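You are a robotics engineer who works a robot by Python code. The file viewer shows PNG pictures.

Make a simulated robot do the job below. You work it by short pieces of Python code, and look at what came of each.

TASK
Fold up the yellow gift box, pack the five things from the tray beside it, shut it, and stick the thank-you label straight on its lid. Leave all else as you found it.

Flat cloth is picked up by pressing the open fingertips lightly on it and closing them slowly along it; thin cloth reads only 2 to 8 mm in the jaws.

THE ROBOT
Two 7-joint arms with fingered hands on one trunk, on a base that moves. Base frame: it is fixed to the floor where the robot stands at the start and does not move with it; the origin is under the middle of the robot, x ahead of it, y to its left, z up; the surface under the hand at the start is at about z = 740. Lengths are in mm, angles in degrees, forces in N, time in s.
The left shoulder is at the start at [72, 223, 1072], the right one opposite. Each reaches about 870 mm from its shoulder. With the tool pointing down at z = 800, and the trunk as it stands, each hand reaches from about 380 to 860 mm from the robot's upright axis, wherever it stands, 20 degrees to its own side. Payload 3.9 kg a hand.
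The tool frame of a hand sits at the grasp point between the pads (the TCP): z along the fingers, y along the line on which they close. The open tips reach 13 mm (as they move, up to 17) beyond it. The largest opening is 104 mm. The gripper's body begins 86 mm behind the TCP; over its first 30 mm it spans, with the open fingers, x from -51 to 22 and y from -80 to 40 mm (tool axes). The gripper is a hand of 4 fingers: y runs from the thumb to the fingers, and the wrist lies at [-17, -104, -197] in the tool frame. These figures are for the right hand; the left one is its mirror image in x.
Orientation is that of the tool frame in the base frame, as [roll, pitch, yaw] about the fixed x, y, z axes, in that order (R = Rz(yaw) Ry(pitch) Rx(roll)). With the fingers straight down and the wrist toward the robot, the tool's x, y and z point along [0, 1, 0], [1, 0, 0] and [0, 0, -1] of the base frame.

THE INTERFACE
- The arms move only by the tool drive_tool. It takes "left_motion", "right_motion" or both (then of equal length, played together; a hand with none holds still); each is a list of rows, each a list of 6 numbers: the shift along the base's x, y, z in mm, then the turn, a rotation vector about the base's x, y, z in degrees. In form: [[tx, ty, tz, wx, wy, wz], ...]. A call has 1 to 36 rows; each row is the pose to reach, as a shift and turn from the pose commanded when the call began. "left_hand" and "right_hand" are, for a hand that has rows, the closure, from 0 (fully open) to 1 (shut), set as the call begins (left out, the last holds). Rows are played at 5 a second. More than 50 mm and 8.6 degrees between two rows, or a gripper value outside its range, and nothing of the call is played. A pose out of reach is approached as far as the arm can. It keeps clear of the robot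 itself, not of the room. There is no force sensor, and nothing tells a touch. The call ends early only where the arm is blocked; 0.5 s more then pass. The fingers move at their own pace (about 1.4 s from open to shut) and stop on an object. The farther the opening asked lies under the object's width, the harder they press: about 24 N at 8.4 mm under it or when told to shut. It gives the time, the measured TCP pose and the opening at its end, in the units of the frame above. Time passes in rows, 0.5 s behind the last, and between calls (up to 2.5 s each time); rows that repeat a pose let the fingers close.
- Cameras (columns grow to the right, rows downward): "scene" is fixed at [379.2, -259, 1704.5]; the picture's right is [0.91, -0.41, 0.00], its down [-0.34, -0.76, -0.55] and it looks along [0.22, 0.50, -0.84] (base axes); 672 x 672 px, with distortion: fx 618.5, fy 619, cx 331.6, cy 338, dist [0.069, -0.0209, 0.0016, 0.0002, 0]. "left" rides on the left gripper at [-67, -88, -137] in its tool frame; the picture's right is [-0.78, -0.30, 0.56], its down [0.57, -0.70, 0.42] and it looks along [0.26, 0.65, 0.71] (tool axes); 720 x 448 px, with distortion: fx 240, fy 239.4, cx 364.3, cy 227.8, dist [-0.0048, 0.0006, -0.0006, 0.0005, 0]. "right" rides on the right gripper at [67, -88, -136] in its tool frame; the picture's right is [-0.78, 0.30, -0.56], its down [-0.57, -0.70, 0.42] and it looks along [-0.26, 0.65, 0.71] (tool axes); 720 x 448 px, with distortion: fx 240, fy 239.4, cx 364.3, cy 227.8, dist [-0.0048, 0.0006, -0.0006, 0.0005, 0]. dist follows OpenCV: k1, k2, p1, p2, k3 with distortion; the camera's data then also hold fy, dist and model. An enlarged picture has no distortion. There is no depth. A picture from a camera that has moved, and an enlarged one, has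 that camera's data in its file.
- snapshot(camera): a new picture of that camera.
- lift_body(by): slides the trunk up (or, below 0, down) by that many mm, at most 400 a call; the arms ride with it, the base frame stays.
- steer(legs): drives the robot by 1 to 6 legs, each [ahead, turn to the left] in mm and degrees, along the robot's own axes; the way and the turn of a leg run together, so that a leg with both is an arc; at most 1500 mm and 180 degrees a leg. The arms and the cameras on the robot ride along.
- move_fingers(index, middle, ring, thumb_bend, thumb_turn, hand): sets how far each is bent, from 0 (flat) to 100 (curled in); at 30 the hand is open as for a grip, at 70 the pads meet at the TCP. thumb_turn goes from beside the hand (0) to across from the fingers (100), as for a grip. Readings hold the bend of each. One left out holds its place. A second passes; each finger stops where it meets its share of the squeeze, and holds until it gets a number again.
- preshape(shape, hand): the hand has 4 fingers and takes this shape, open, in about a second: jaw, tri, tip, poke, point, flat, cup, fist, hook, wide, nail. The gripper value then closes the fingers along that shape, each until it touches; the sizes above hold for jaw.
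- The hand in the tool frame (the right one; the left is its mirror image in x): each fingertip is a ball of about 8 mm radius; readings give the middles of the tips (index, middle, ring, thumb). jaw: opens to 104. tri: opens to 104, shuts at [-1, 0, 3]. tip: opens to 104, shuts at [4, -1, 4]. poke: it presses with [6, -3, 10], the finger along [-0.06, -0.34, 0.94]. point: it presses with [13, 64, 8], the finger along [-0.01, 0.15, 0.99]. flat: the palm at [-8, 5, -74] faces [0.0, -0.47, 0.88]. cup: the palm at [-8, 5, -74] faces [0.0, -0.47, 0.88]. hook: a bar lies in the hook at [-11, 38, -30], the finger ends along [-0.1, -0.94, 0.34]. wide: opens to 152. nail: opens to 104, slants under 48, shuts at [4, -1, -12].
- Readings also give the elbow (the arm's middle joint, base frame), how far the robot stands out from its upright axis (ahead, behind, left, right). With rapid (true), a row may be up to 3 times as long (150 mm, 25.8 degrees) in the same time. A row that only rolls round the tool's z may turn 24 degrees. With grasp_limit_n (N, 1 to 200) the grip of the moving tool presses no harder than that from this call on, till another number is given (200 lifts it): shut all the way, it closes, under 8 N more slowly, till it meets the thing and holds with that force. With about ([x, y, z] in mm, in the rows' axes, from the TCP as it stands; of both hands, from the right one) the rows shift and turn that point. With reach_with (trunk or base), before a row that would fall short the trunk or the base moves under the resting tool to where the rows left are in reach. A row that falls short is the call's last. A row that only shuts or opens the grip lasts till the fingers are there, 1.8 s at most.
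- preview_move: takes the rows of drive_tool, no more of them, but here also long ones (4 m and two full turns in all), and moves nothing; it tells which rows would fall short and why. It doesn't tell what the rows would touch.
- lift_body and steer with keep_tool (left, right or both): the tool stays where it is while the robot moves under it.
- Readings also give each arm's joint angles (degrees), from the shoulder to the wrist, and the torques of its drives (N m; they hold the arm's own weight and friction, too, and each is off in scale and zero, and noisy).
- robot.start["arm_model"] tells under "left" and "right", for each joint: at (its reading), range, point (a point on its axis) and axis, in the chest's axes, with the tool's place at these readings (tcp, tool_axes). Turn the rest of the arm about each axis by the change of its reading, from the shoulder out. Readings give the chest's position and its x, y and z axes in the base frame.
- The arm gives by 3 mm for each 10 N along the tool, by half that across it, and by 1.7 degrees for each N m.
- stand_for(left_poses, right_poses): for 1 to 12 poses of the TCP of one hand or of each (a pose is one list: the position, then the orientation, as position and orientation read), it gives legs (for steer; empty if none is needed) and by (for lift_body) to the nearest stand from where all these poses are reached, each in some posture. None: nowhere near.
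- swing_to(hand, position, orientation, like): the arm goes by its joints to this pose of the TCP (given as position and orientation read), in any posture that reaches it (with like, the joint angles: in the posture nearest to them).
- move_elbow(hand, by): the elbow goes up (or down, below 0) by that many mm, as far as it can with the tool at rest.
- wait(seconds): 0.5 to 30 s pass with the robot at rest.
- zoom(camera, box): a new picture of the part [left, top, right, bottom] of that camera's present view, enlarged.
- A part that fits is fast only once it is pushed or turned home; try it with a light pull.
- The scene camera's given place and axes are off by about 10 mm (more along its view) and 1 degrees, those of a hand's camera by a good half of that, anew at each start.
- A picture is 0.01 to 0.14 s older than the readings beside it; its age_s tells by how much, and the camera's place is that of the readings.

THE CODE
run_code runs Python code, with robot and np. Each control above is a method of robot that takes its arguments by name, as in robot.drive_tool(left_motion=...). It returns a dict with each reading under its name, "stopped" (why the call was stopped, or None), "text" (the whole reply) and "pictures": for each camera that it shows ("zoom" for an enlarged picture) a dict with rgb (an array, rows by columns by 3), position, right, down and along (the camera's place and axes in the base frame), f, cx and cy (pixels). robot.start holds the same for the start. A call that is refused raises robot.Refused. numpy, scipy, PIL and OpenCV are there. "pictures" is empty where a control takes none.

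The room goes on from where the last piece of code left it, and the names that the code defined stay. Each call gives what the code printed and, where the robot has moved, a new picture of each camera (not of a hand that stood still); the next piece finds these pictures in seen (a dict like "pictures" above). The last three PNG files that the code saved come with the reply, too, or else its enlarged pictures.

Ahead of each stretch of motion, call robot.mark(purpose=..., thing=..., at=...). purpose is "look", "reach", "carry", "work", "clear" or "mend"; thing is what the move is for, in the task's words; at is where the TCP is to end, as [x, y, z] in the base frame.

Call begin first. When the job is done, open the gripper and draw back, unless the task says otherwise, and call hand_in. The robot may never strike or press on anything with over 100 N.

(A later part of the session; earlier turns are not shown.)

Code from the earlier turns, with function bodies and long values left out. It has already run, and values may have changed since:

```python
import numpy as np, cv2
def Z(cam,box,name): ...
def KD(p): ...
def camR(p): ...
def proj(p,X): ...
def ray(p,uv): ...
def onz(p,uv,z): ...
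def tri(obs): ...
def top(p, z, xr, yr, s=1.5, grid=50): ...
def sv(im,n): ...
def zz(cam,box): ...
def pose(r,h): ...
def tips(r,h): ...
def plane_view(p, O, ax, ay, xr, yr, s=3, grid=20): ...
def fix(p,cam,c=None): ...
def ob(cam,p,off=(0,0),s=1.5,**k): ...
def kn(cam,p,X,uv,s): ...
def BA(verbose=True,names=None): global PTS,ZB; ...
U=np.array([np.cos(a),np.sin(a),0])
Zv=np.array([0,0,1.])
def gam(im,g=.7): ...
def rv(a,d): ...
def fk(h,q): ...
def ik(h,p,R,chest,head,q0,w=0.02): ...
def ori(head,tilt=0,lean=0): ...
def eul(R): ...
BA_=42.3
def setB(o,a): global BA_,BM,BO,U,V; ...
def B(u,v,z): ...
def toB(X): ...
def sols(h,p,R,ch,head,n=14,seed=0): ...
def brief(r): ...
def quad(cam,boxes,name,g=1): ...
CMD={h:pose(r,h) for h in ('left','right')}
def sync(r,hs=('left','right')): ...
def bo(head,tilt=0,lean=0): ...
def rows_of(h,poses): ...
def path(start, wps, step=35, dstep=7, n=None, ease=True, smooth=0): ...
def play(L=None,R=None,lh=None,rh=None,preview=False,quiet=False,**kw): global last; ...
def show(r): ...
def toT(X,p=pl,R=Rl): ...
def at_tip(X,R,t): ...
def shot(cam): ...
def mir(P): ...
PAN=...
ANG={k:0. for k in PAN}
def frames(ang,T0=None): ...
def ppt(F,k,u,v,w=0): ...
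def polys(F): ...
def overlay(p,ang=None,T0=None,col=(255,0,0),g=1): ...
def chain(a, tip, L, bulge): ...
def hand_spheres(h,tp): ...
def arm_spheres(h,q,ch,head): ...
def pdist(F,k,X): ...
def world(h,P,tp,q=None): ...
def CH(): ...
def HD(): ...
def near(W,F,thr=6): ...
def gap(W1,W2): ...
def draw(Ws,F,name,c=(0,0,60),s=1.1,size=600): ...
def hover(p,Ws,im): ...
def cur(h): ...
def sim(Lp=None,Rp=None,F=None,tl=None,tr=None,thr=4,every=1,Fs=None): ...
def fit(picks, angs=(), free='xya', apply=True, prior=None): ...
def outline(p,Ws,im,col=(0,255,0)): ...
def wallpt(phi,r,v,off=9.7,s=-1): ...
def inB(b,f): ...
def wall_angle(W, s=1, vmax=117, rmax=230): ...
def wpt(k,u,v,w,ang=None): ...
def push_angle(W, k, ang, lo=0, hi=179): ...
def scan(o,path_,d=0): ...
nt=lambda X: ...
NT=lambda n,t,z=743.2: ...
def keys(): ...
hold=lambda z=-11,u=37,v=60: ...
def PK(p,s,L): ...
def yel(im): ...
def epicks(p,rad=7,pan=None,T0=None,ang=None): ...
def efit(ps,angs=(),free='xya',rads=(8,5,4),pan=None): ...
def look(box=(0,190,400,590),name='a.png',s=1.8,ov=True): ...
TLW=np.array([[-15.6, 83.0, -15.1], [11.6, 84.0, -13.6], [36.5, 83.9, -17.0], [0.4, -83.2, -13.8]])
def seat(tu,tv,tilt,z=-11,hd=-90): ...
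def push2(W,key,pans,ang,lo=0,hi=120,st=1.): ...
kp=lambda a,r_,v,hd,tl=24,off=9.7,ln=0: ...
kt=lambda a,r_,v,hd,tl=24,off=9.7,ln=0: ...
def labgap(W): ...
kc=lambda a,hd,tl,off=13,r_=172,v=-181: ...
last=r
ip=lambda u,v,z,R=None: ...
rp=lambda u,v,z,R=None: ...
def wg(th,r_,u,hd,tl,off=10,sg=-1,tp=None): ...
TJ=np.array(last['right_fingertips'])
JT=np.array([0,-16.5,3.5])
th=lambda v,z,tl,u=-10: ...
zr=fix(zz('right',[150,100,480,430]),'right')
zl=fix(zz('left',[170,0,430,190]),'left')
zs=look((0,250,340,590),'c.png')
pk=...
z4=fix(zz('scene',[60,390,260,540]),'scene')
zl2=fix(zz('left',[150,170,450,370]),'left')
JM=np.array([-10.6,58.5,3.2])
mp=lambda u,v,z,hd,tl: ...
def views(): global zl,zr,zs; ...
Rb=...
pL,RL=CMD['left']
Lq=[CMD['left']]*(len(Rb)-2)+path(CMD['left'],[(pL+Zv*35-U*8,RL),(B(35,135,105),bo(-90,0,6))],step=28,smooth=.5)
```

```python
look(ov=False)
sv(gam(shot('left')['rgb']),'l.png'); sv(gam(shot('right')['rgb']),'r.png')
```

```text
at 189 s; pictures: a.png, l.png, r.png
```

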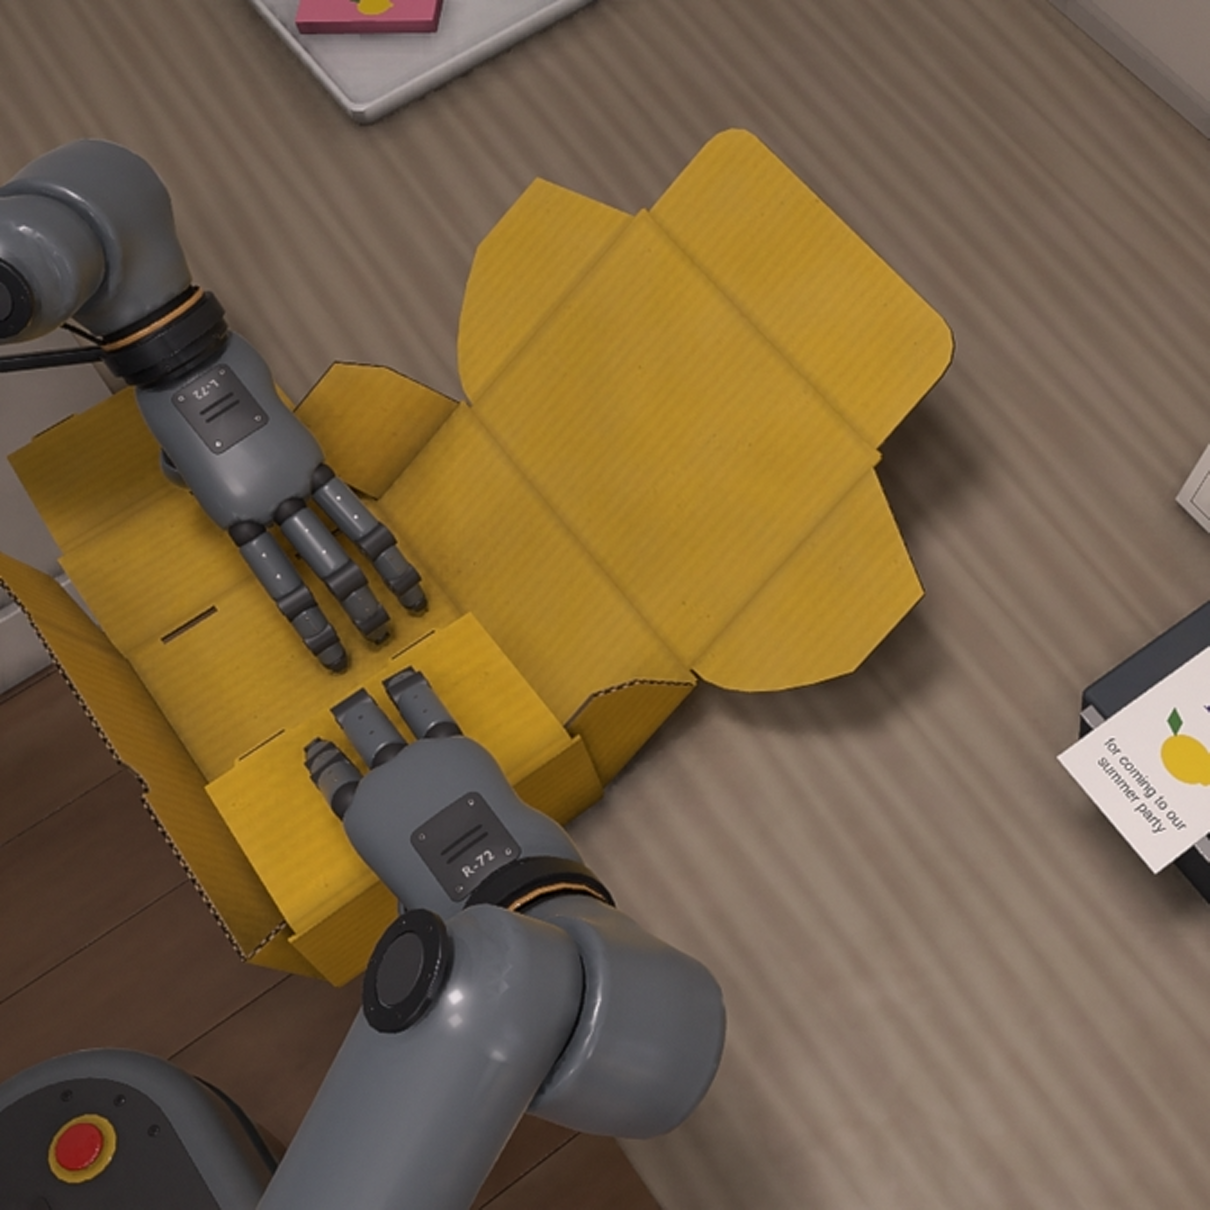

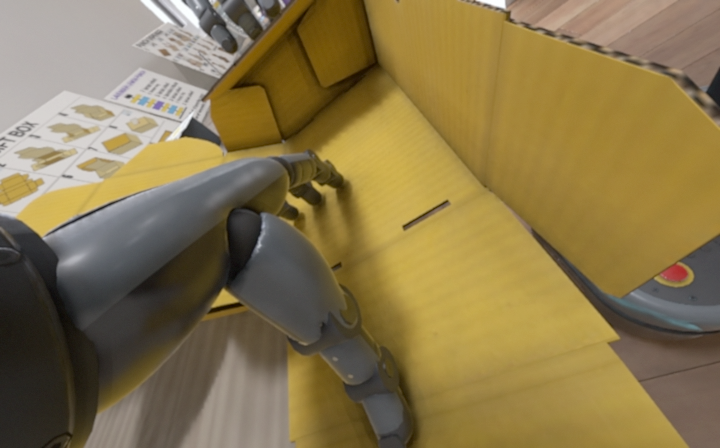

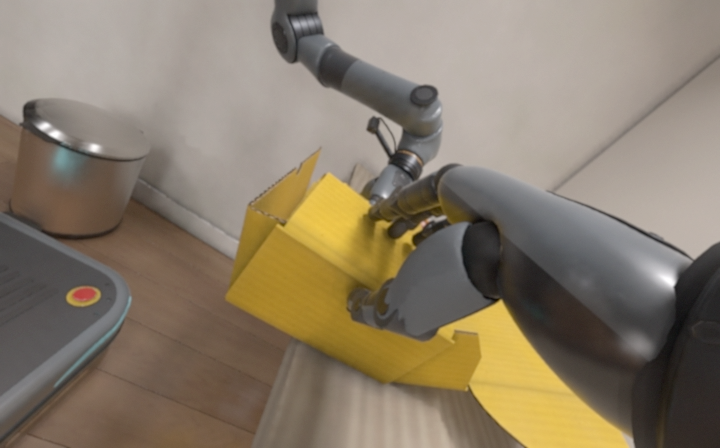

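```python
robot.mark(purpose="mend",thing="yellow gift box: back left ear, to hold the back wall upright",at=[float(x) for x in Lq[-1][0]])
r=play(Lq,Rb)
zs=look((0,190,400,590),'a.png')
```

```text
t=193.0 stopped=None base=[-190.6, 167.4, 15.5] chest=[-193.4, 168.2, 1143.3]
 left B[ 35.5 135.4 105.1] w=150.9 bend=[14.0, 16.0, 12.0, 0.0, 96.0] q=[21, 42, -20, 117, 75, -84, -46] elbow=[-109.1, 606.1, 950.9]
 right B[  -8.5 -241.2   75.7] w=62.1 bend=[30.0, 30.0, 28.0, 65.0, 100.0] q=[7, 31, 13, 82, 121, -103, -84] elbow=[39.1, -156.5, 903.4]
   left err [0.5 0.4 0.1] [-0.  -0.  -0.1] tips [[19.2, 52.1, 117.6], [44.8, 52.3, 119.4], [69.8, 51.4, 125.8], [34.4, 219.4, 119.5]]
   right err [ 1.1  0.8 -0.9] [-0.  -0.1 -0.1] tips [[-20.8, -204.2, 121.8], [1.7, -203.2, 123.0], [27.2, -204.9, 126.2], [-8.5, -248.4, 59.8]]
at 193 s; pictures: scene, right, left, a.png
```

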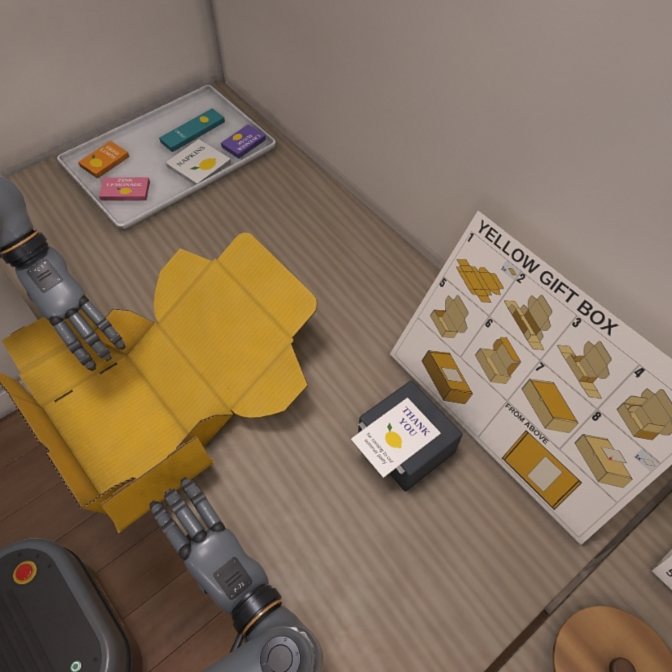

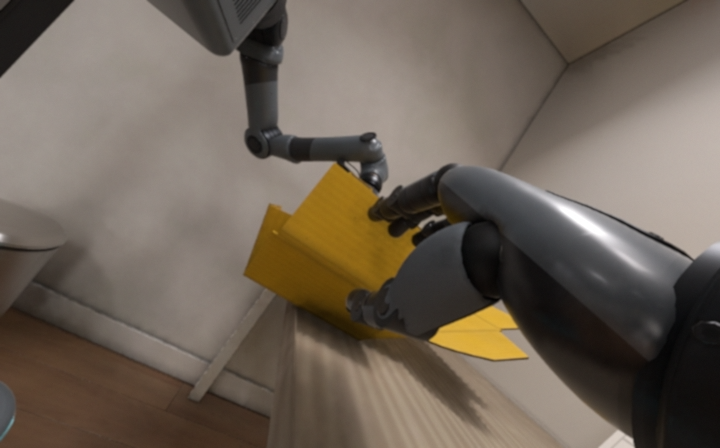

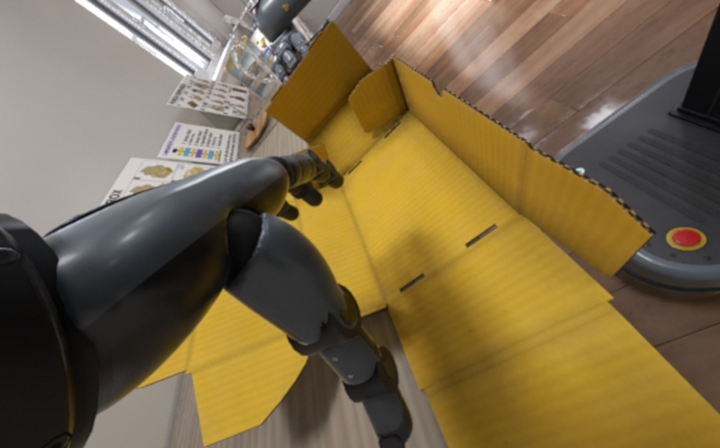

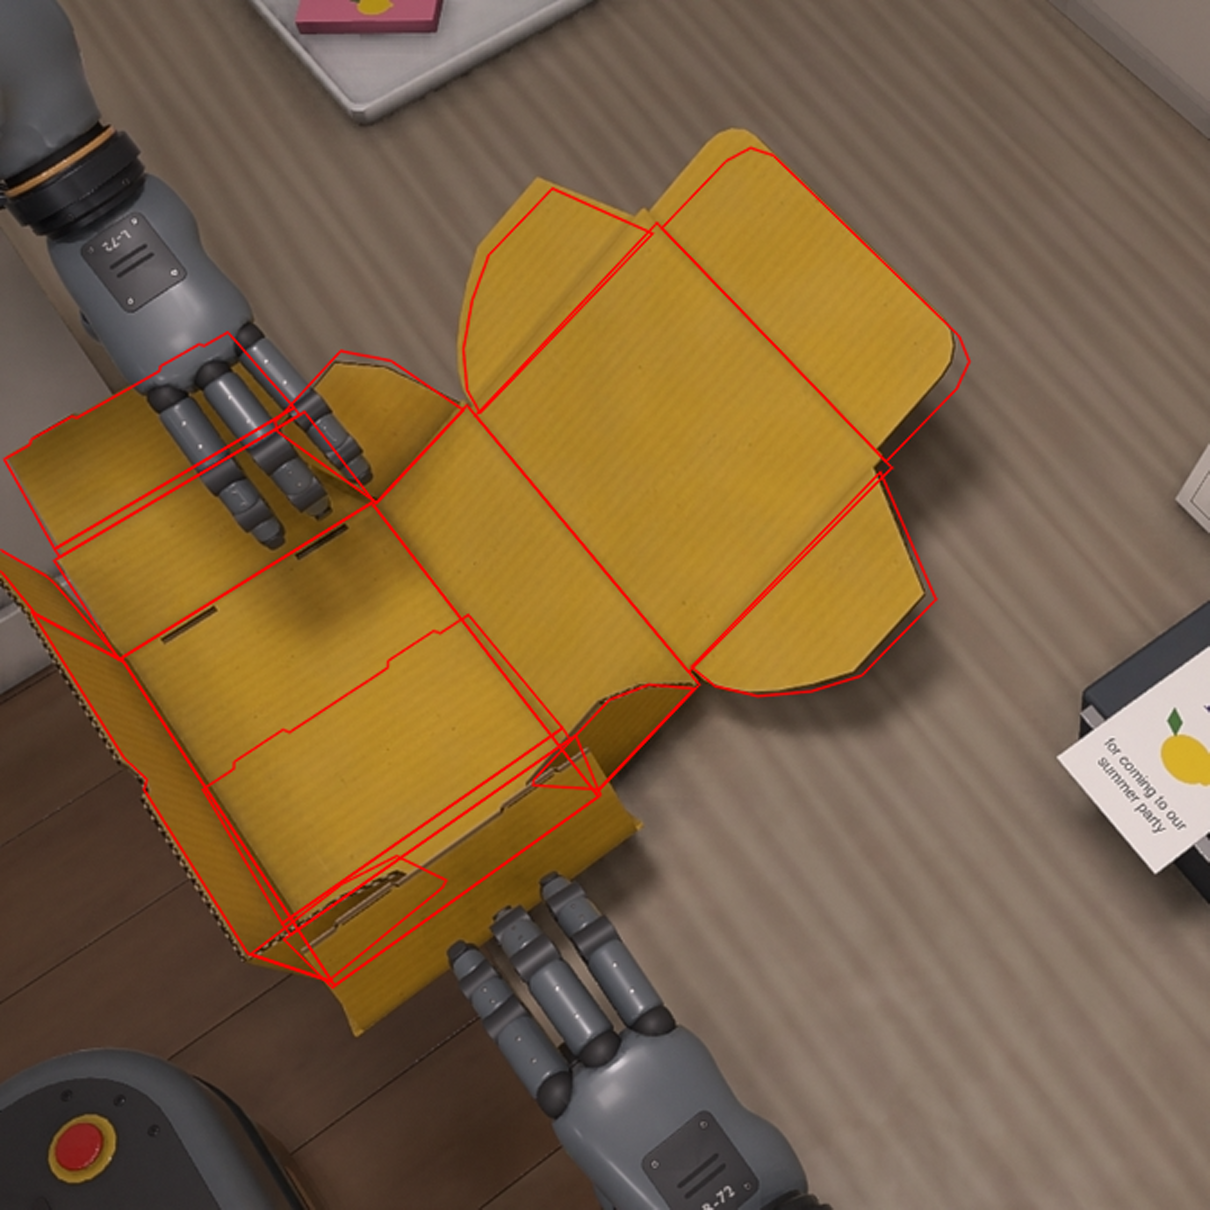

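```python
ANG.update(sR=45,pR=35,iR=20,eLB=62)
zs=look((0,190,400,590),'a.png')
pl=fix(shot('left'),'left'); pr=fix(shot('right'),'right')
sv(cv2.resize(overlay(pl,g=.7),None,fx=2,fy=2),'l.png'); sv(cv2.resize(overlay(pr,g=.7),None,fx=2,fy=2),'r.png')
```

```text
at 193 s; pictures: a.png, l.png, r.png
```

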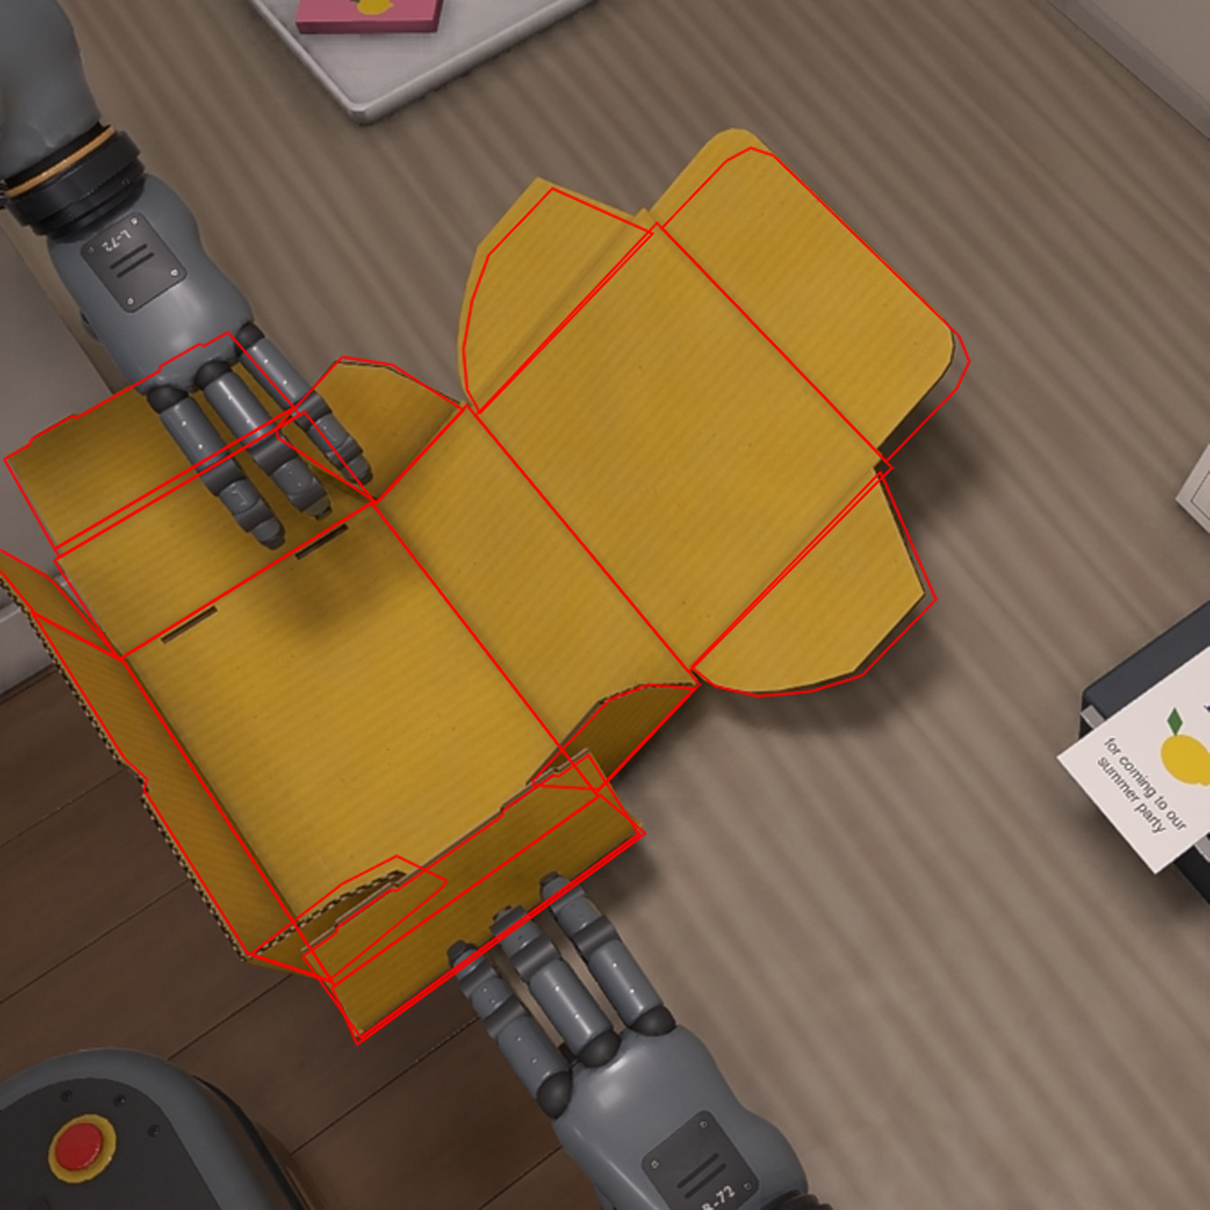

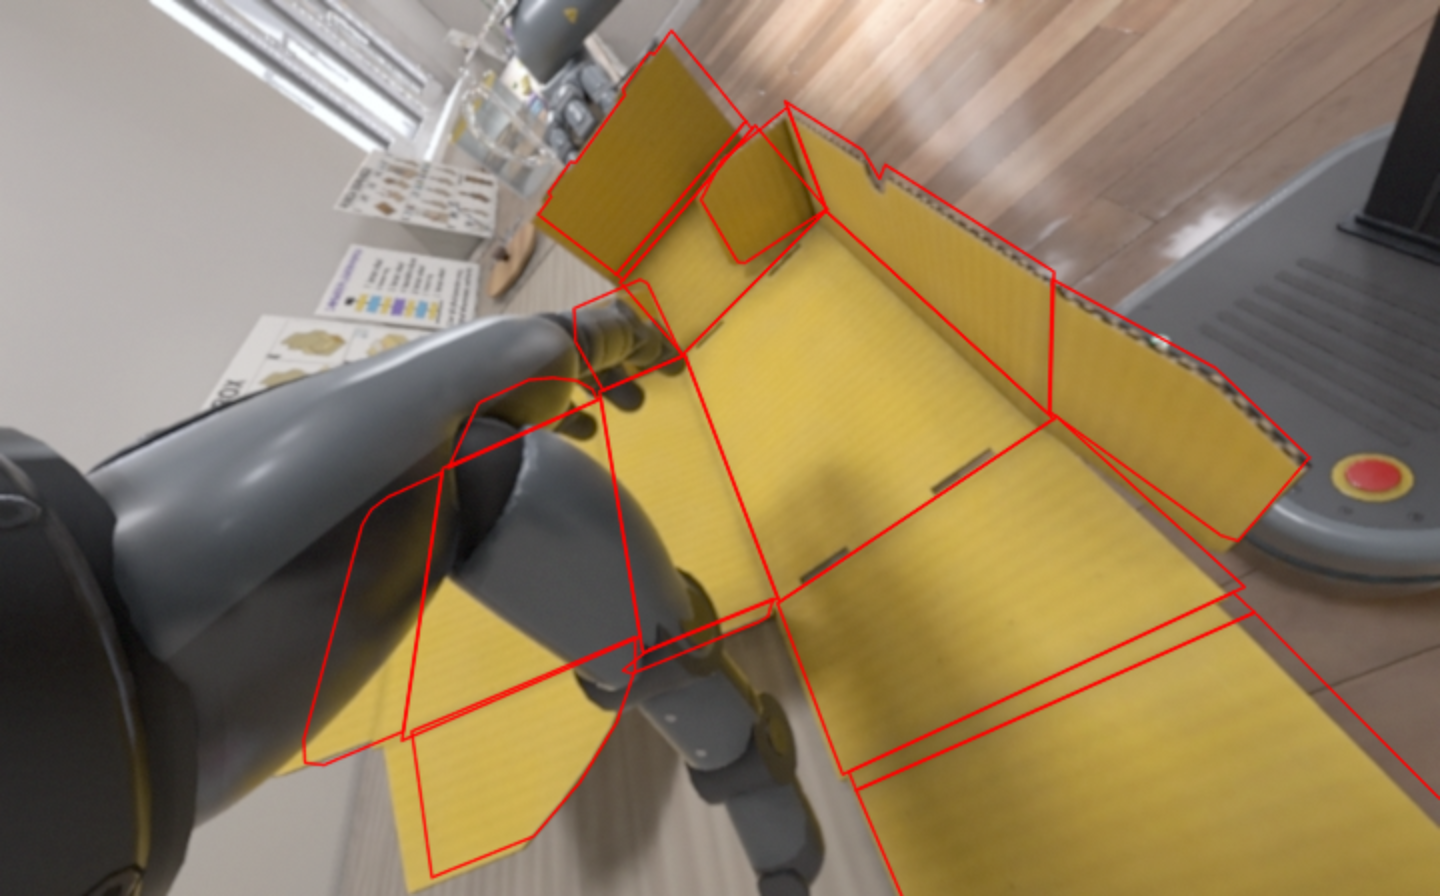

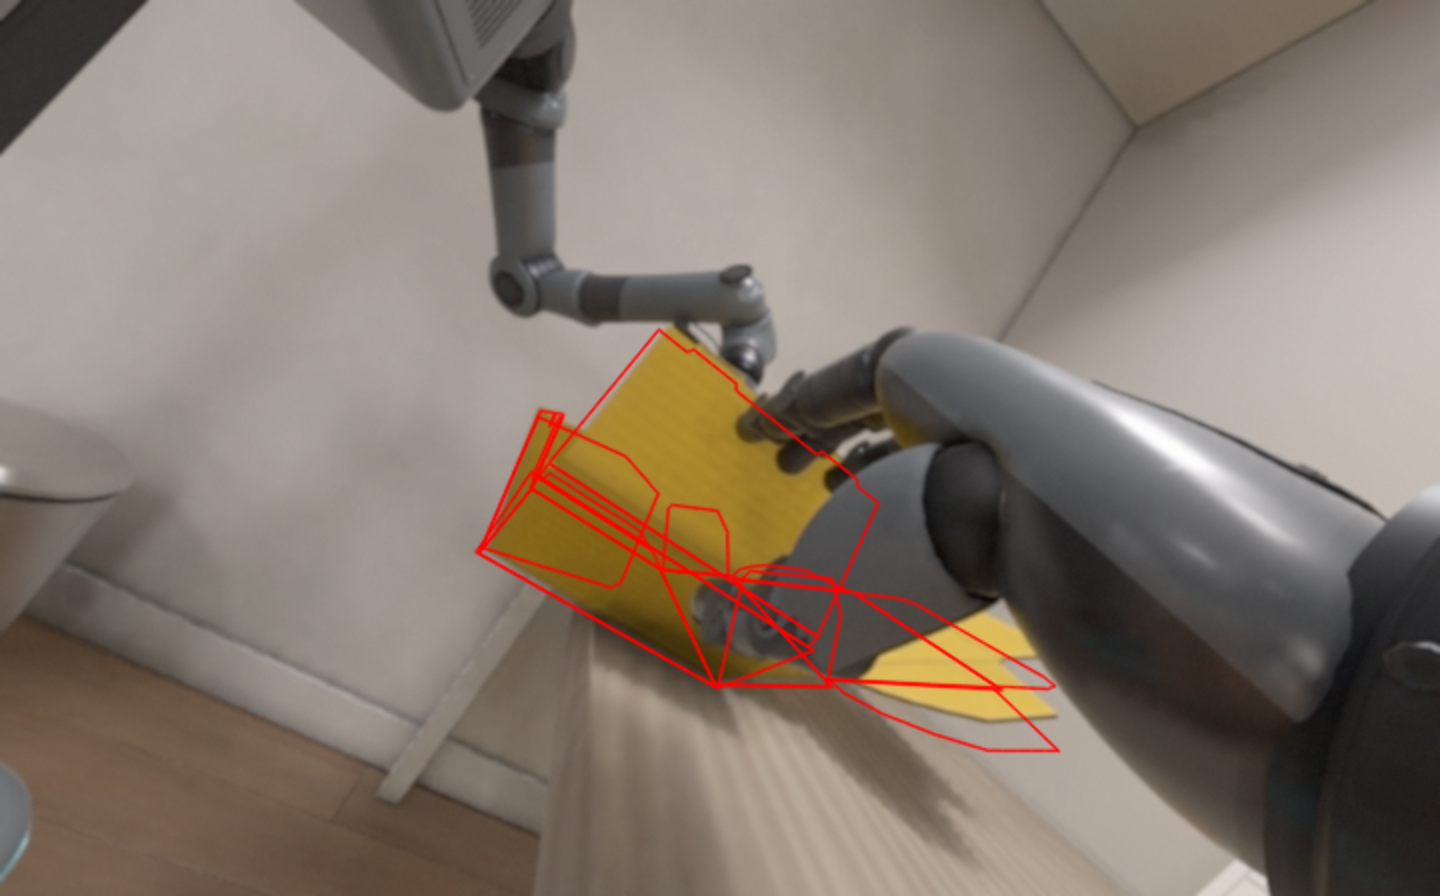

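```python
ANG.update(K=30,eLB=65,F=74,eRF=83,sR=46,lid=-0.5,dL=0)
efit([zs,pl,pr],angs=('K','lid','F','eLB','eRB','eRF','sR','iR','eLF'),free='xya',rads=(8,6,4))
zs=look((0,190,400,590),'a.png')
z2=look((60,280,200,420),'b.png',s=1.4)
sv(cv2.resize(overlay(pl,g=.7),None,fx=2,fy=2),'l.png')
```

```text
n,t [320.2 217.4] head 1.1 zrp [0. 0. 0.] {'K': 32.4, 'lid': -3.0, 'F': 75.4, 'eLB': 62.9, 'eRB': 105.9, 'eRF': 51.6, 'sR': 48.3, 'iR': 21.3, 'eLF': -21.5} med res 1.12 {'F': 41, 'K': 11, 'tuck': 34, 'eLF': 11, 'eRF': 18, 'eLB': 11, 'eRB': 8, 'dL': 27, 'dR': 28, 'sL': 6, 'iL': 12, 'sR': 30, 'pR': 9, 'iR': 39, 'lid': 6, 'base': 17}
at 193 s; pictures: a.png, b.png, l.png
```

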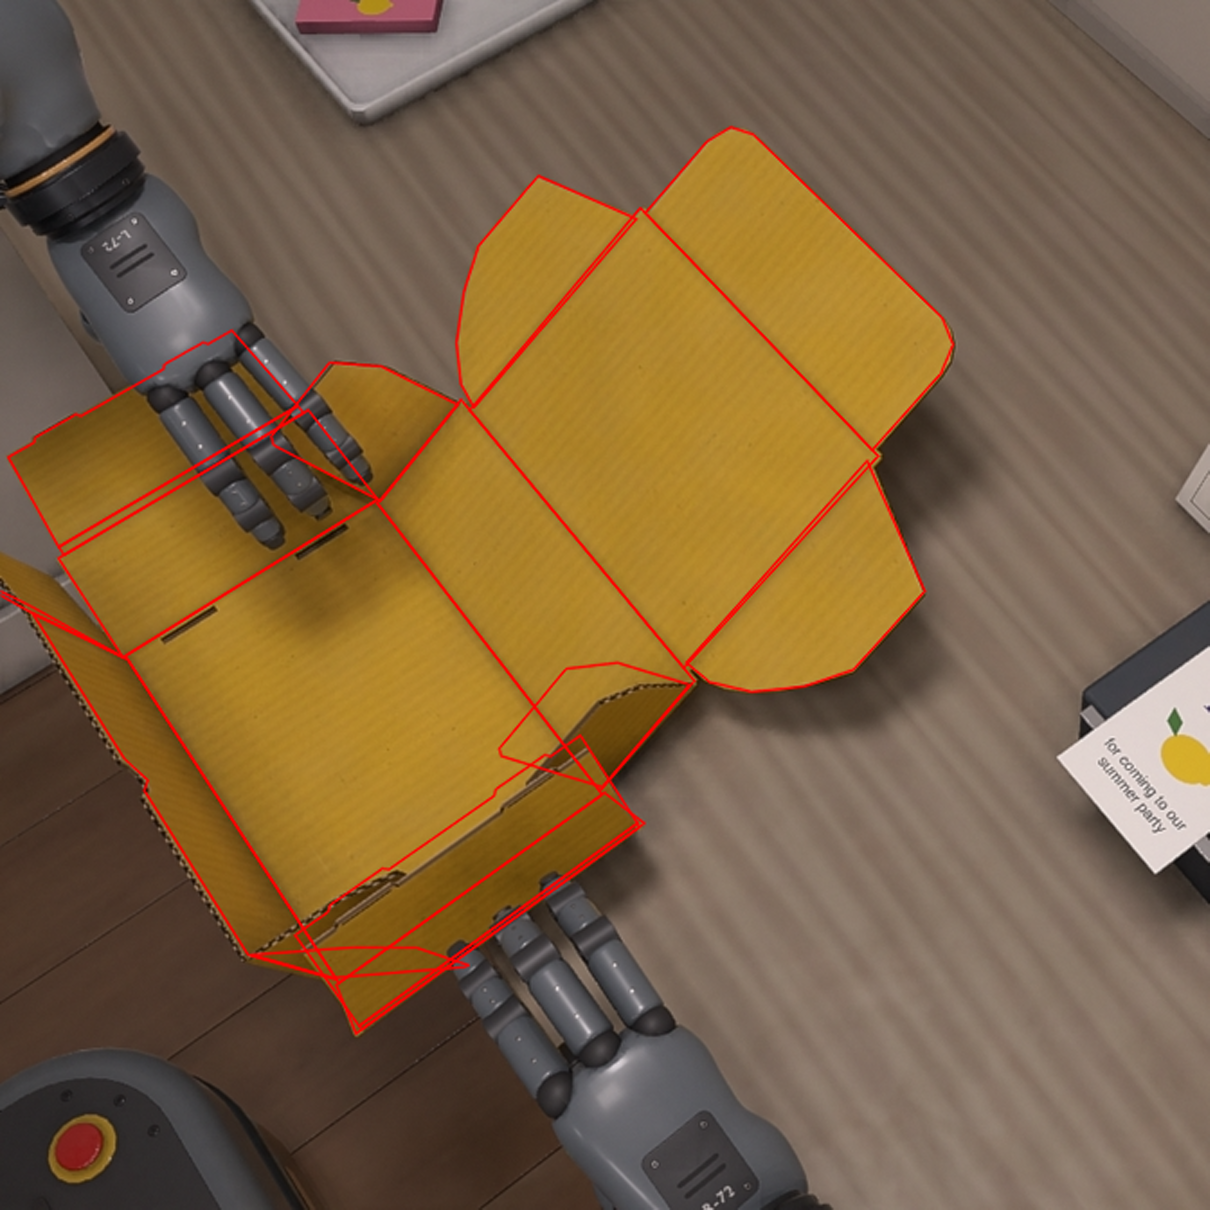

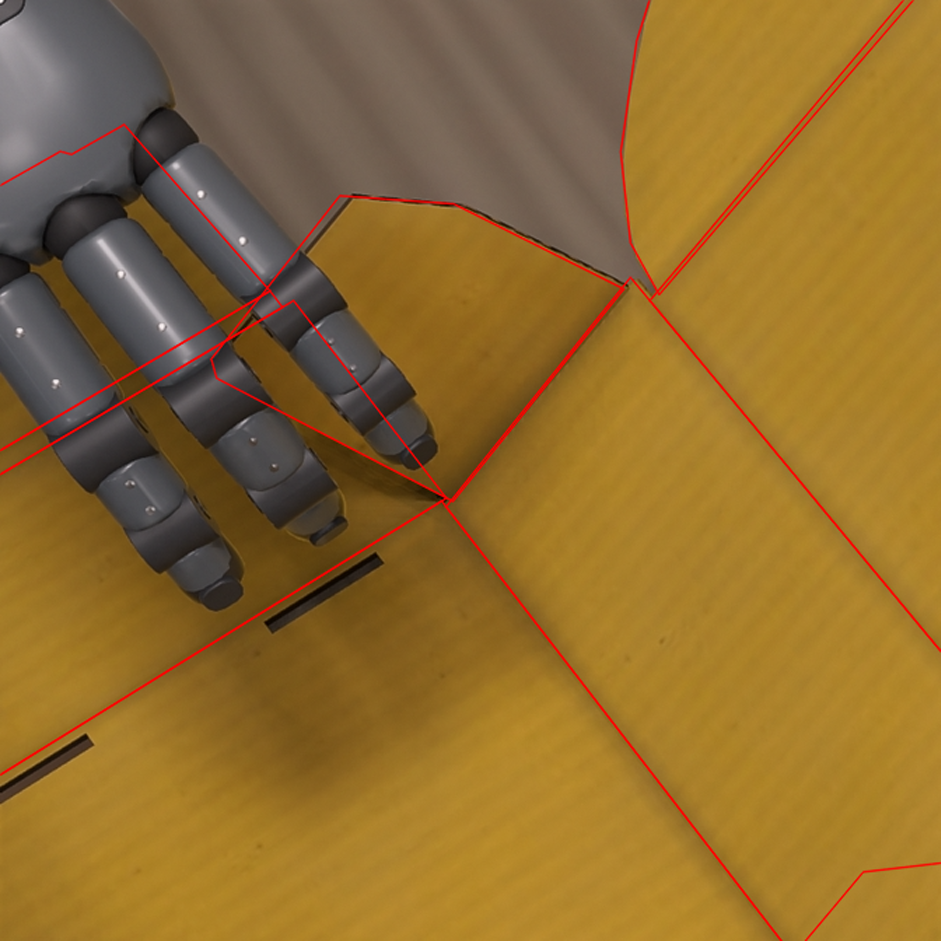

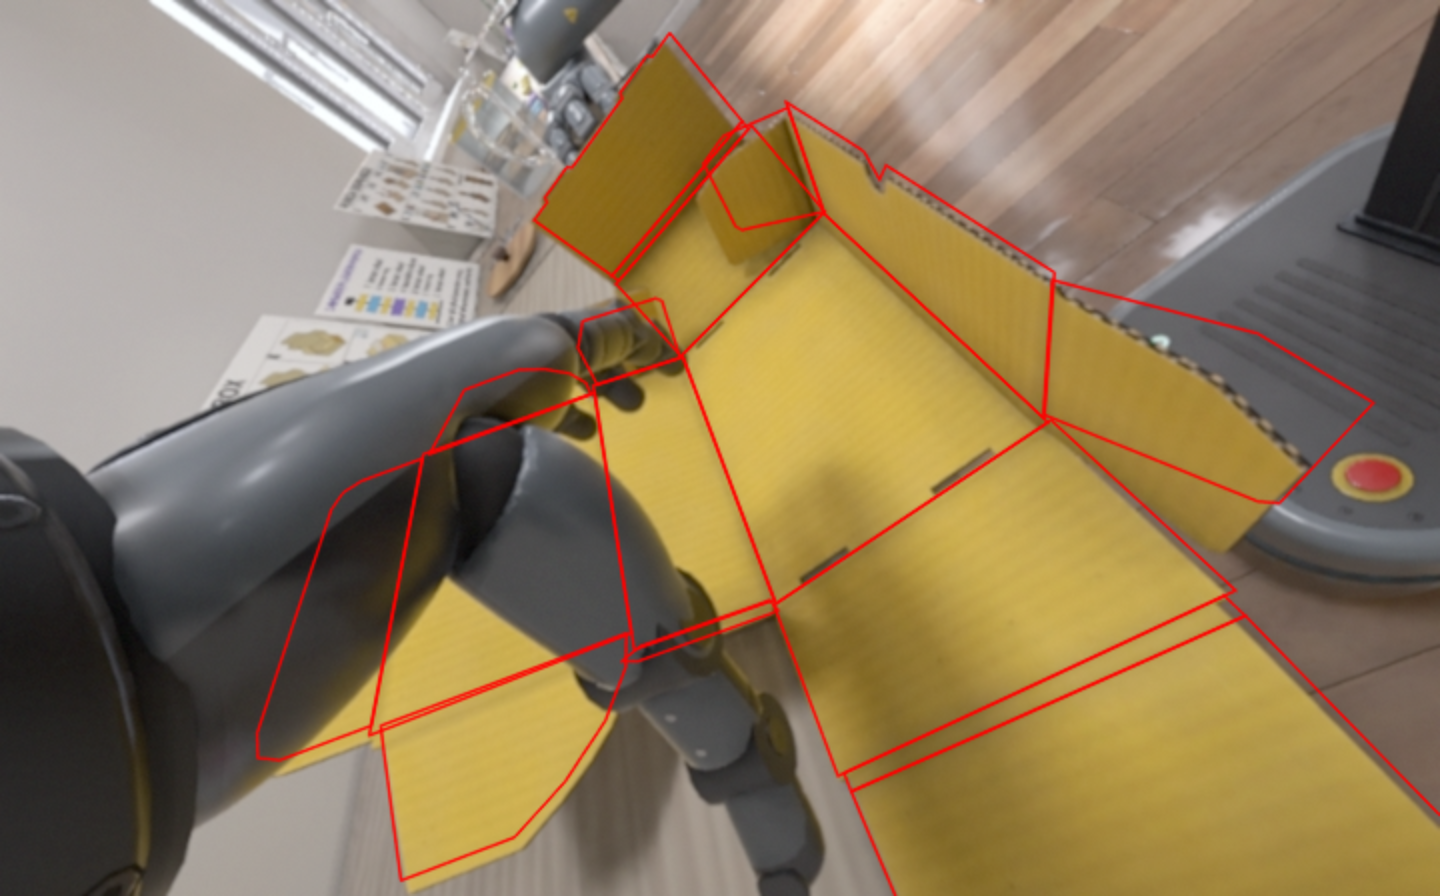

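```python
ANG.update(eRB=84,eRF=82,eLF=-5,eLB=65,sR=46,iR=19,K=30,lid=-1)
efit([zs],angs=('K','lid','eLB'),free='xya',rads=(5,3),pan=['K','lid','tuck','dL','dR','eLB','iL','sL','base','F'])
print(PAN['eLB'],PAN['K'],PAN['lid'],PAN['sR'],PAN['pR'],PAN['iR'],PAN['eRF'])
def epose(K,e,r=40,d=55,beta=29,back=0,du=0):
    F=frames(dict(ANG,K=K,eLB=e)); Rm=F['eLB'][0]
    X=ppt(F,'eLB',79+r,117+d,-1)+BM@np.array([du,0,0])
    rh,dh,nh=Rm[:,0],Rm[:,1],Rm[:,2]
    b=np.radians(beta); z=-(np.cos(b)*rh+np.sin(b)*dh); y=nh; x=np.cross(y,z)
    return X-back*z,np.array([x,y,z]).T
for K,e in ((30,65),(50,75),(70,85),(87,90)):
    P=epose(K,e); print(K,toB(P[0]),(BM.T@P[1]).round(2).T.tolist())
print(robot.start['arm_model']['left'])
```

```text
n,t [320.3 216.1] head 1.2 zrp [0. 0. 0.] {'K': 32.8, 'lid': -3.5, 'eLB': 61.9} med res 0.52 {'K': 5, 'tuck': 26, 'dL': 15, 'dR': 15, 'eLB': 8, 'iL': 11, 'sL': 2, 'F': 23}
('K', (0, 117), (0, 1), [(81.5, 117), (156.5, 117), (154.3, 167.6), (141.5, 192.2), (86.5, 192.2), (82.5, 188)]) ('base', (79, 0), (1, 0), [(79, -117.7), (160, -117.7), (160, 117.7), (79, 117.7)]) ('K', (160, 0), (1, 0), [(160, -108), (314, -110), (314, 110), (160, 108)]) ('base', (0, -120), (0, -1), [(-80.4, -120), (80.4, -120), (80.4, -203), (-80.4, -203)]) ('sR', (0, -203), (0, -1), [(-77, -203), (77, -203), (77, -210), (-77, -210)]) ('pR', (0, -210), (0, -1), [(-77, -210), (77, -210), (73.2, -287.5), (57, -287.5), (55, -290.5), (29, -290.5), (27, -287.5), (-27, -287.5), (-29, -290.5), (-55, -290.5), (-57, -287.5), (-73.2, -287.5)]) ('F', (0, -117), (0, -1), [(-81.5, -117), (-156.5, -117), (-154.3, -167.6), (-141.5, -192.2), (-86.5, -192.2), (-82.5, -188)])
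30 [ 88.9 141.2  62.8] [[0.82, -0.37, -0.44], [-0.21, -0.91, 0.37], [-0.54, -0.2, -0.82]]
50 [ 64.2 132.2  64.6] [[0.96, -0.23, -0.17], [-0.2, -0.97, 0.17], [-0.2, -0.13, -0.97]]
70 [ 41.3 122.8  56.3] [[0.98, -0.08, 0.16], [-0.08, -1.0, 0.03], [0.15, -0.04, -0.99]]
87 [ 26.2 118.   42.8] [[0.9, -0.0, 0.44], [-0.0, -1.0, 0.0], [0.44, -0.0, -0.9]]
{'at': [4.49, 59.82, 26.27, 132.83, 64.1, -100.04, 26.49], 'range': [[-66.0, 170.0], [-23.0, 147.0], [-147.0, 147.0], [2.0, 144.0], [-164.0, 164.0], [-115.0, 115.0], [-172.0, 172.0]], 'point': [[69.8, 153.4, 0.1], [71.4, 222.9, 0.2], [76.4, 297.9, -43.2], [114.1, 478.7, -131.2], [198.3, 453.8, -60.0], [359.1, 407.1, 111.7], [392.2, 407.0, 67.7]], 'axis': [[0.0, -0.9553, -0.2956], [0.9969, -0.0232, 0.075], [-0.0577, -0.8638, 0.5004], [0.4889, -0.4615, -0.7402], [-0.5991, 0.4392, -0.6695], [-0.3569, -0.895, -0.2678], [-0.6014, 0.0007, 0.7989]], 'slides': [False, False, False, False, False, False, False], 'tcp': [463.4, 390.1, -84.9], 'tool_axes': [[0.0006, 1.0, -0.0005], [1.0, -0.0006, -0.0005], [-0.0005, -0.0005, -1.0]]}
at 193 s; pictures: none, as the robot has not moved
```

```python
ANG.update(K=31.5,lid=-1.8,eLB=63.5); setB(B(-1,0.5,0),BA_)
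def jawtips(w,h='left'):
    # tips for opening w (approx., circular finger paths)
    s=w/104.; b=4*s*(1-s)
    T=np.array([[7+5*s,8+51*s,4-1*s+4.5*b],[-11,8+52*s,4+4.5*b],[-30-5*s,8+52*s,4.5*b],[0,-9-51*s,3-2*s+4.5*b]])
    if h=='left': T[:,0]*=-1
    return T
print(last['left_fingertips'])
K0,e0=31.5,63.5
La=path(CMD['left'],[epose(K0,e0,back=62),epose(K0,e0)],step=28,dstep=7,smooth=0.8)
print(len(La))
```

```text
[[-14.7, 83.4, -14.1], [10.9, 83.1, -13.2], [36.5, 83.9, -17.0], [0.2, -84.0, -14.5]]
11
at 193 s; pictures: none, as the robot has not moved
```

```python
W=sim(La,None,tl=jawtips(56).tolist(),thr=8)
KS=np.linspace(K0,87,10)[1:]; ES=np.linspace(e0,90,10)[1:]
Lr=[epose(k,e) for k,e in zip(KS,ES)]
Fs=[frames(dict(ANG,K=K0,eLB=e0))]*len(La)+[frames(dict(ANG,K=k,eLB=e)) for k,e in zip(KS,ES)]
W=sim(La+Lr,None,tl=jawtips(2).tolist(),thr=8,Fs=Fs,every=2)
draw([W['left'],W['right']],Fs[-1],'a.png')
```

```text
0 gap (278.0, 'midP', 'ringT')  L {}
1 gap (282.4, 'midP', 'ringT')  L {}
2 gap (288.1, 'midM', 'ringT')  L {}
3 gap (293.2, 'midM', 'ringT')  L {}
4 gap (298.5, 'midM', 'ringT')  L {}
5 gap (304.3, 'midM', 'ringT')  L {}
6 gap (310.3, 'midM', 'ringT')  L {}
7 gap (311.2, 'midM', 'ringT')  left IKerr 15 L {}
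8 gap (305.2, 'midM', 'ringT')  left IKerr 11 L {}
9 gap (300.0, 'midM', 'ringT')  left IKerr 7 L {}
10 gap (297.8, 'midM', 'ringT')  left IKerr 5 L {}
q {'left': array([  64.2,   19.2,  -30.2,   20.5,  101.5, -113. ,  -87.6]), 'right': array([   6.9,   30.9,   12.6,   81.9,  120.8, -102.8,  -83.9])}
0 gap (290.3, 'midP', 'ringT')  L {}
2 gap (300.1, 'midP', 'ringT')  L {}
4 gap (312.9, 'midP', 'ringT')  L {}
6 gap (327.1, 'midP', 'ringT')  L {}
8 gap (321.1, 'midP', 'ringT')  left IKerr 11 L {'eLB/idxT': 0.3, 'eLB/midT': 0.3, 'eLB/ringT': 1.7, 'eLB/thT': 1.2}
10 gap (311.8, 'midP', 'ringT')  left IKerr 5 L {'eLB/idxT': 0.3, 'eLB/midT': 0.3, 'eLB/ringT': 0.3, 'eLB/thM': 7.5, 'eLB/thT': 1.2}
12 gap (300.1, 'midP', 'ringT')  L {'eLB/idxT': 0.3, 'eLB/midT': 0.3, 'eLB/ringT': 0.3, 'eLB/thM': 7.5, 'eLB/thT': 1.2}
14 gap (290.2, 'midP', 'ringT')  L {'eLB/idxT': 0.3, 'eLB/midT': 0.3, 'eLB/ringT': 0.3, 'eLB/thM': 7.5, 'eLB/thT': 1.2}
16 gap (282.3, 'midP', 'ringT')  L {'eLB/idxT': 0.3, 'eLB/midT': 0.3, 'eLB/ringT': 0.3, 'eLB/thM': 7.5, 'eLB/thT': 1.2}
18 gap (275.9, 'midP', 'midT')  L {'eLB/idxT': 0.3, 'eLB/midT': 0.3, 'eLB/ringT': 0.3, 'eLB/thM': 7.5, 'eLB/thT': 1.2}
19 gap (272.8, 'midP', 'midT')  L {'eLB/idxT': 0.3, 'eLB/midT': 0.3, 'eLB/ringT': 0.3, 'eLB/thM': 7.5, 'eLB/thT': 1.2}
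q {'left': array([  5.9,  42.4, -28.3, 125.1,  52.2, -60.6, -54.8]), 'right': array([   6.9,   30.9,   12.6,   81.9,  120.8, -102.8,  -83.9])}
at 193 s; pictures: a.png
```

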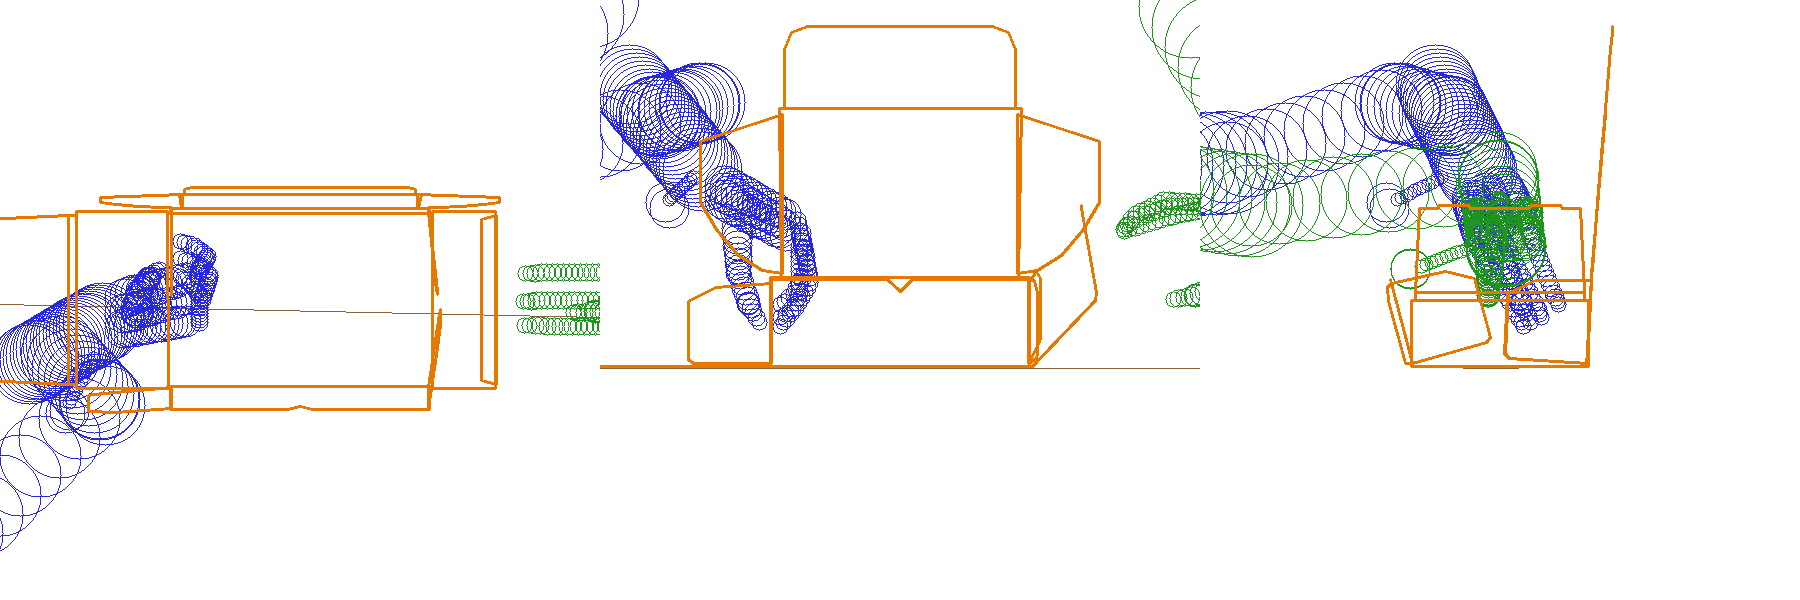

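```python
for beta in (36,42):
    La=path(CMD['left'],[epose(K0,e0,beta=beta,back=55),epose(K0,e0,beta=beta)],step=28,dstep=7,smooth=0.8)
    Lr=[epose(k,e,beta=beta) for k,e in zip(KS,ES)]
    Fs=[frames(dict(ANG,K=K0,eLB=e0))]*len(La)+[frames(dict(ANG,K=k,eLB=e)) for k,e in zip(KS,ES)]
    W=sim(La,None,tl=jawtips(56).tolist(),thr=10,every=3)
    W=sim(La+Lr,None,tl=jawtips(2).tolist(),thr=0,Fs=Fs,every=30)
    play(La+Lr,None,preview=True)
```

```text
0 gap (278.7, 'midP', 'ringT')  L {}
3 gap (297.6, 'midM', 'ringT')  L {}
6 gap (307.2, 'midM', 'ringT')  L {}
8 gap (298.2, 'midM', 'ringT')  L {}
q {'left': array([  51.4,   24.1,  -20.9,   45. ,   97.9, -109.6,  -79.8]), 'right': array([   6.9,   30.9,   12.6,   81.9,  120.8, -102.8,  -83.9])}
0 gap (290.9, 'midP', 'ringT')  L {}
17 gap (272.7, 'midP', 'midT')  L {}
q {'left': array([ -1.6,  33.2, -24.2, 126.9,  43.7, -61.3, -63.8]), 'right': array([   6.9,   30.9,   12.6,   81.9,  120.8, -102.8,  -83.9])}
every row is in reach
left fingertips at the last pose, as now bent (base frame): [[251.0, 325.0, 790.0], [273.0, 331.0, 803.0], [292.0, 335.0, 821.0], [218.0, 489.0, 799.0]]
0 gap (278.9, 'midP', 'ringT')  L {}
3 gap (299.2, 'midM', 'ringT')  L {}
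6 gap (307.3, 'midM', 'ringT')  L {}
8 gap (298.6, 'midM', 'ringT')  L {}
q {'left': array([  44.9,   27.1,  -19.2,   57.1,   98.5, -105.2,  -78.3]), 'right': array([   6.9,   30.9,   12.6,   81.9,  120.8, -102.8,  -83.9])}
0 gap (291.2, 'midP', 'ringT')  L {}
17 gap (272.8, 'midP', 'midT')  L {}
q {'left': array([ -5.6,  31.9, -24.5, 128.2,  39.3, -56.1, -68.1]), 'right': array([   6.9,   30.9,   12.6,   81.9,  120.8, -102.8,  -83.9])}
every row is in reach
left fingertips at the last pose, as now bent (base frame): [[251.0, 325.0, 788.0], [271.0, 331.0, 803.0], [288.0, 334.0, 823.0], [217.0, 489.0, 798.0]]
at 193 s; pictures: scene
```

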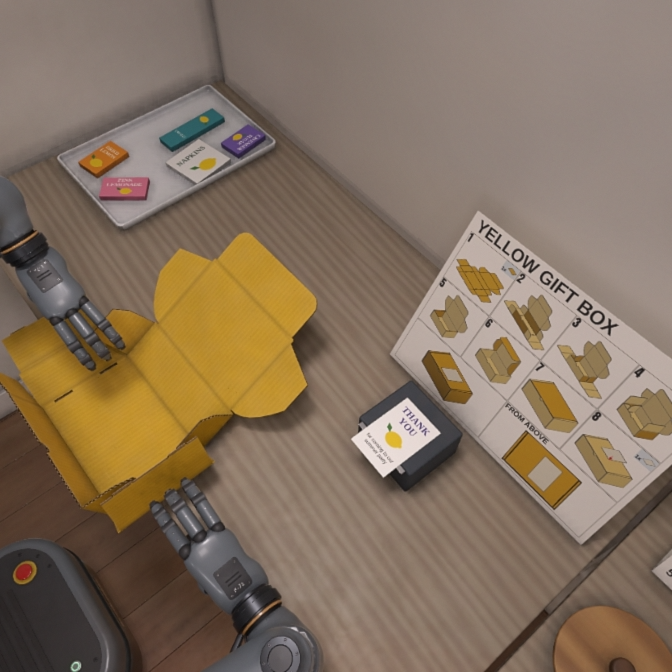

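```python
BETA=38
La=path(CMD['left'],[epose(K0,e0,beta=BETA,back=50),epose(K0,e0,beta=BETA)],step=28,dstep=7,smooth=0.8)
robot.mark(purpose="reach",thing="yellow gift box: back left ear",at=[float(x) for x in La[-1][0]])
r=play(La,None,lh=0.66)
zl=fix(zz('left',[230,100,490,360]),'left'); sv(np.hstack([gam(zl['rgb'],.6),overlay(zl,g=.6)]),'b.png')
z2=look((40,240,240,440),'a.png',s=1.4)
F=frames(ANG); print([ (F['eLB'][0].T@(t-F['eLB'][1])-[79,117,0]).round(1).tolist() for t in tips(r,'left')])
```

```text
t=195.8 stopped=None base=[-190.6, 167.4, 15.5] chest=[-193.3, 168.2, 1143.3]
 left B[ 86.7 143.6  61.7] w=51.4 bend=[50.0, 50.0, 50.0, 50.0, 100.0] q=[49, 26, -22, 50, 100, -108, -79] elbow=[33.7, 547.3, 996.2]
 right B[ -10.  -240.3   75.6] w=62.1 bend=[30.0, 30.0, 28.0, 65.0, 100.0] q=[7, 31, 13, 82, 121, -103, -84] elbow=[39.1, -156.5, 903.4]
   left err [-1.   1.2 -0.8] [-0.   0.1 -0.2] tips [[67.9, 116.2, 73.8], [86.8, 107.6, 67.8], [106.6, 101.8, 64.7], [93.7, 173.4, 46.3]]
   right err [ 1.2  0.7 -1. ] [-0.  -0.1 -0. ] tips [[-22.3, -203.3, 121.7], [0.2, -202.3, 122.9], [25.6, -204.0, 126.1], [-10.0, -247.5, 59.7]]
[[29.1, 61.1, 31.3], [42.1, 43.9, 32.4], [57.4, 29.7, 31.8], [36.7, 53.6, -36.2]]
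at 196 s; pictures: scene, left, b.png, a.png
```

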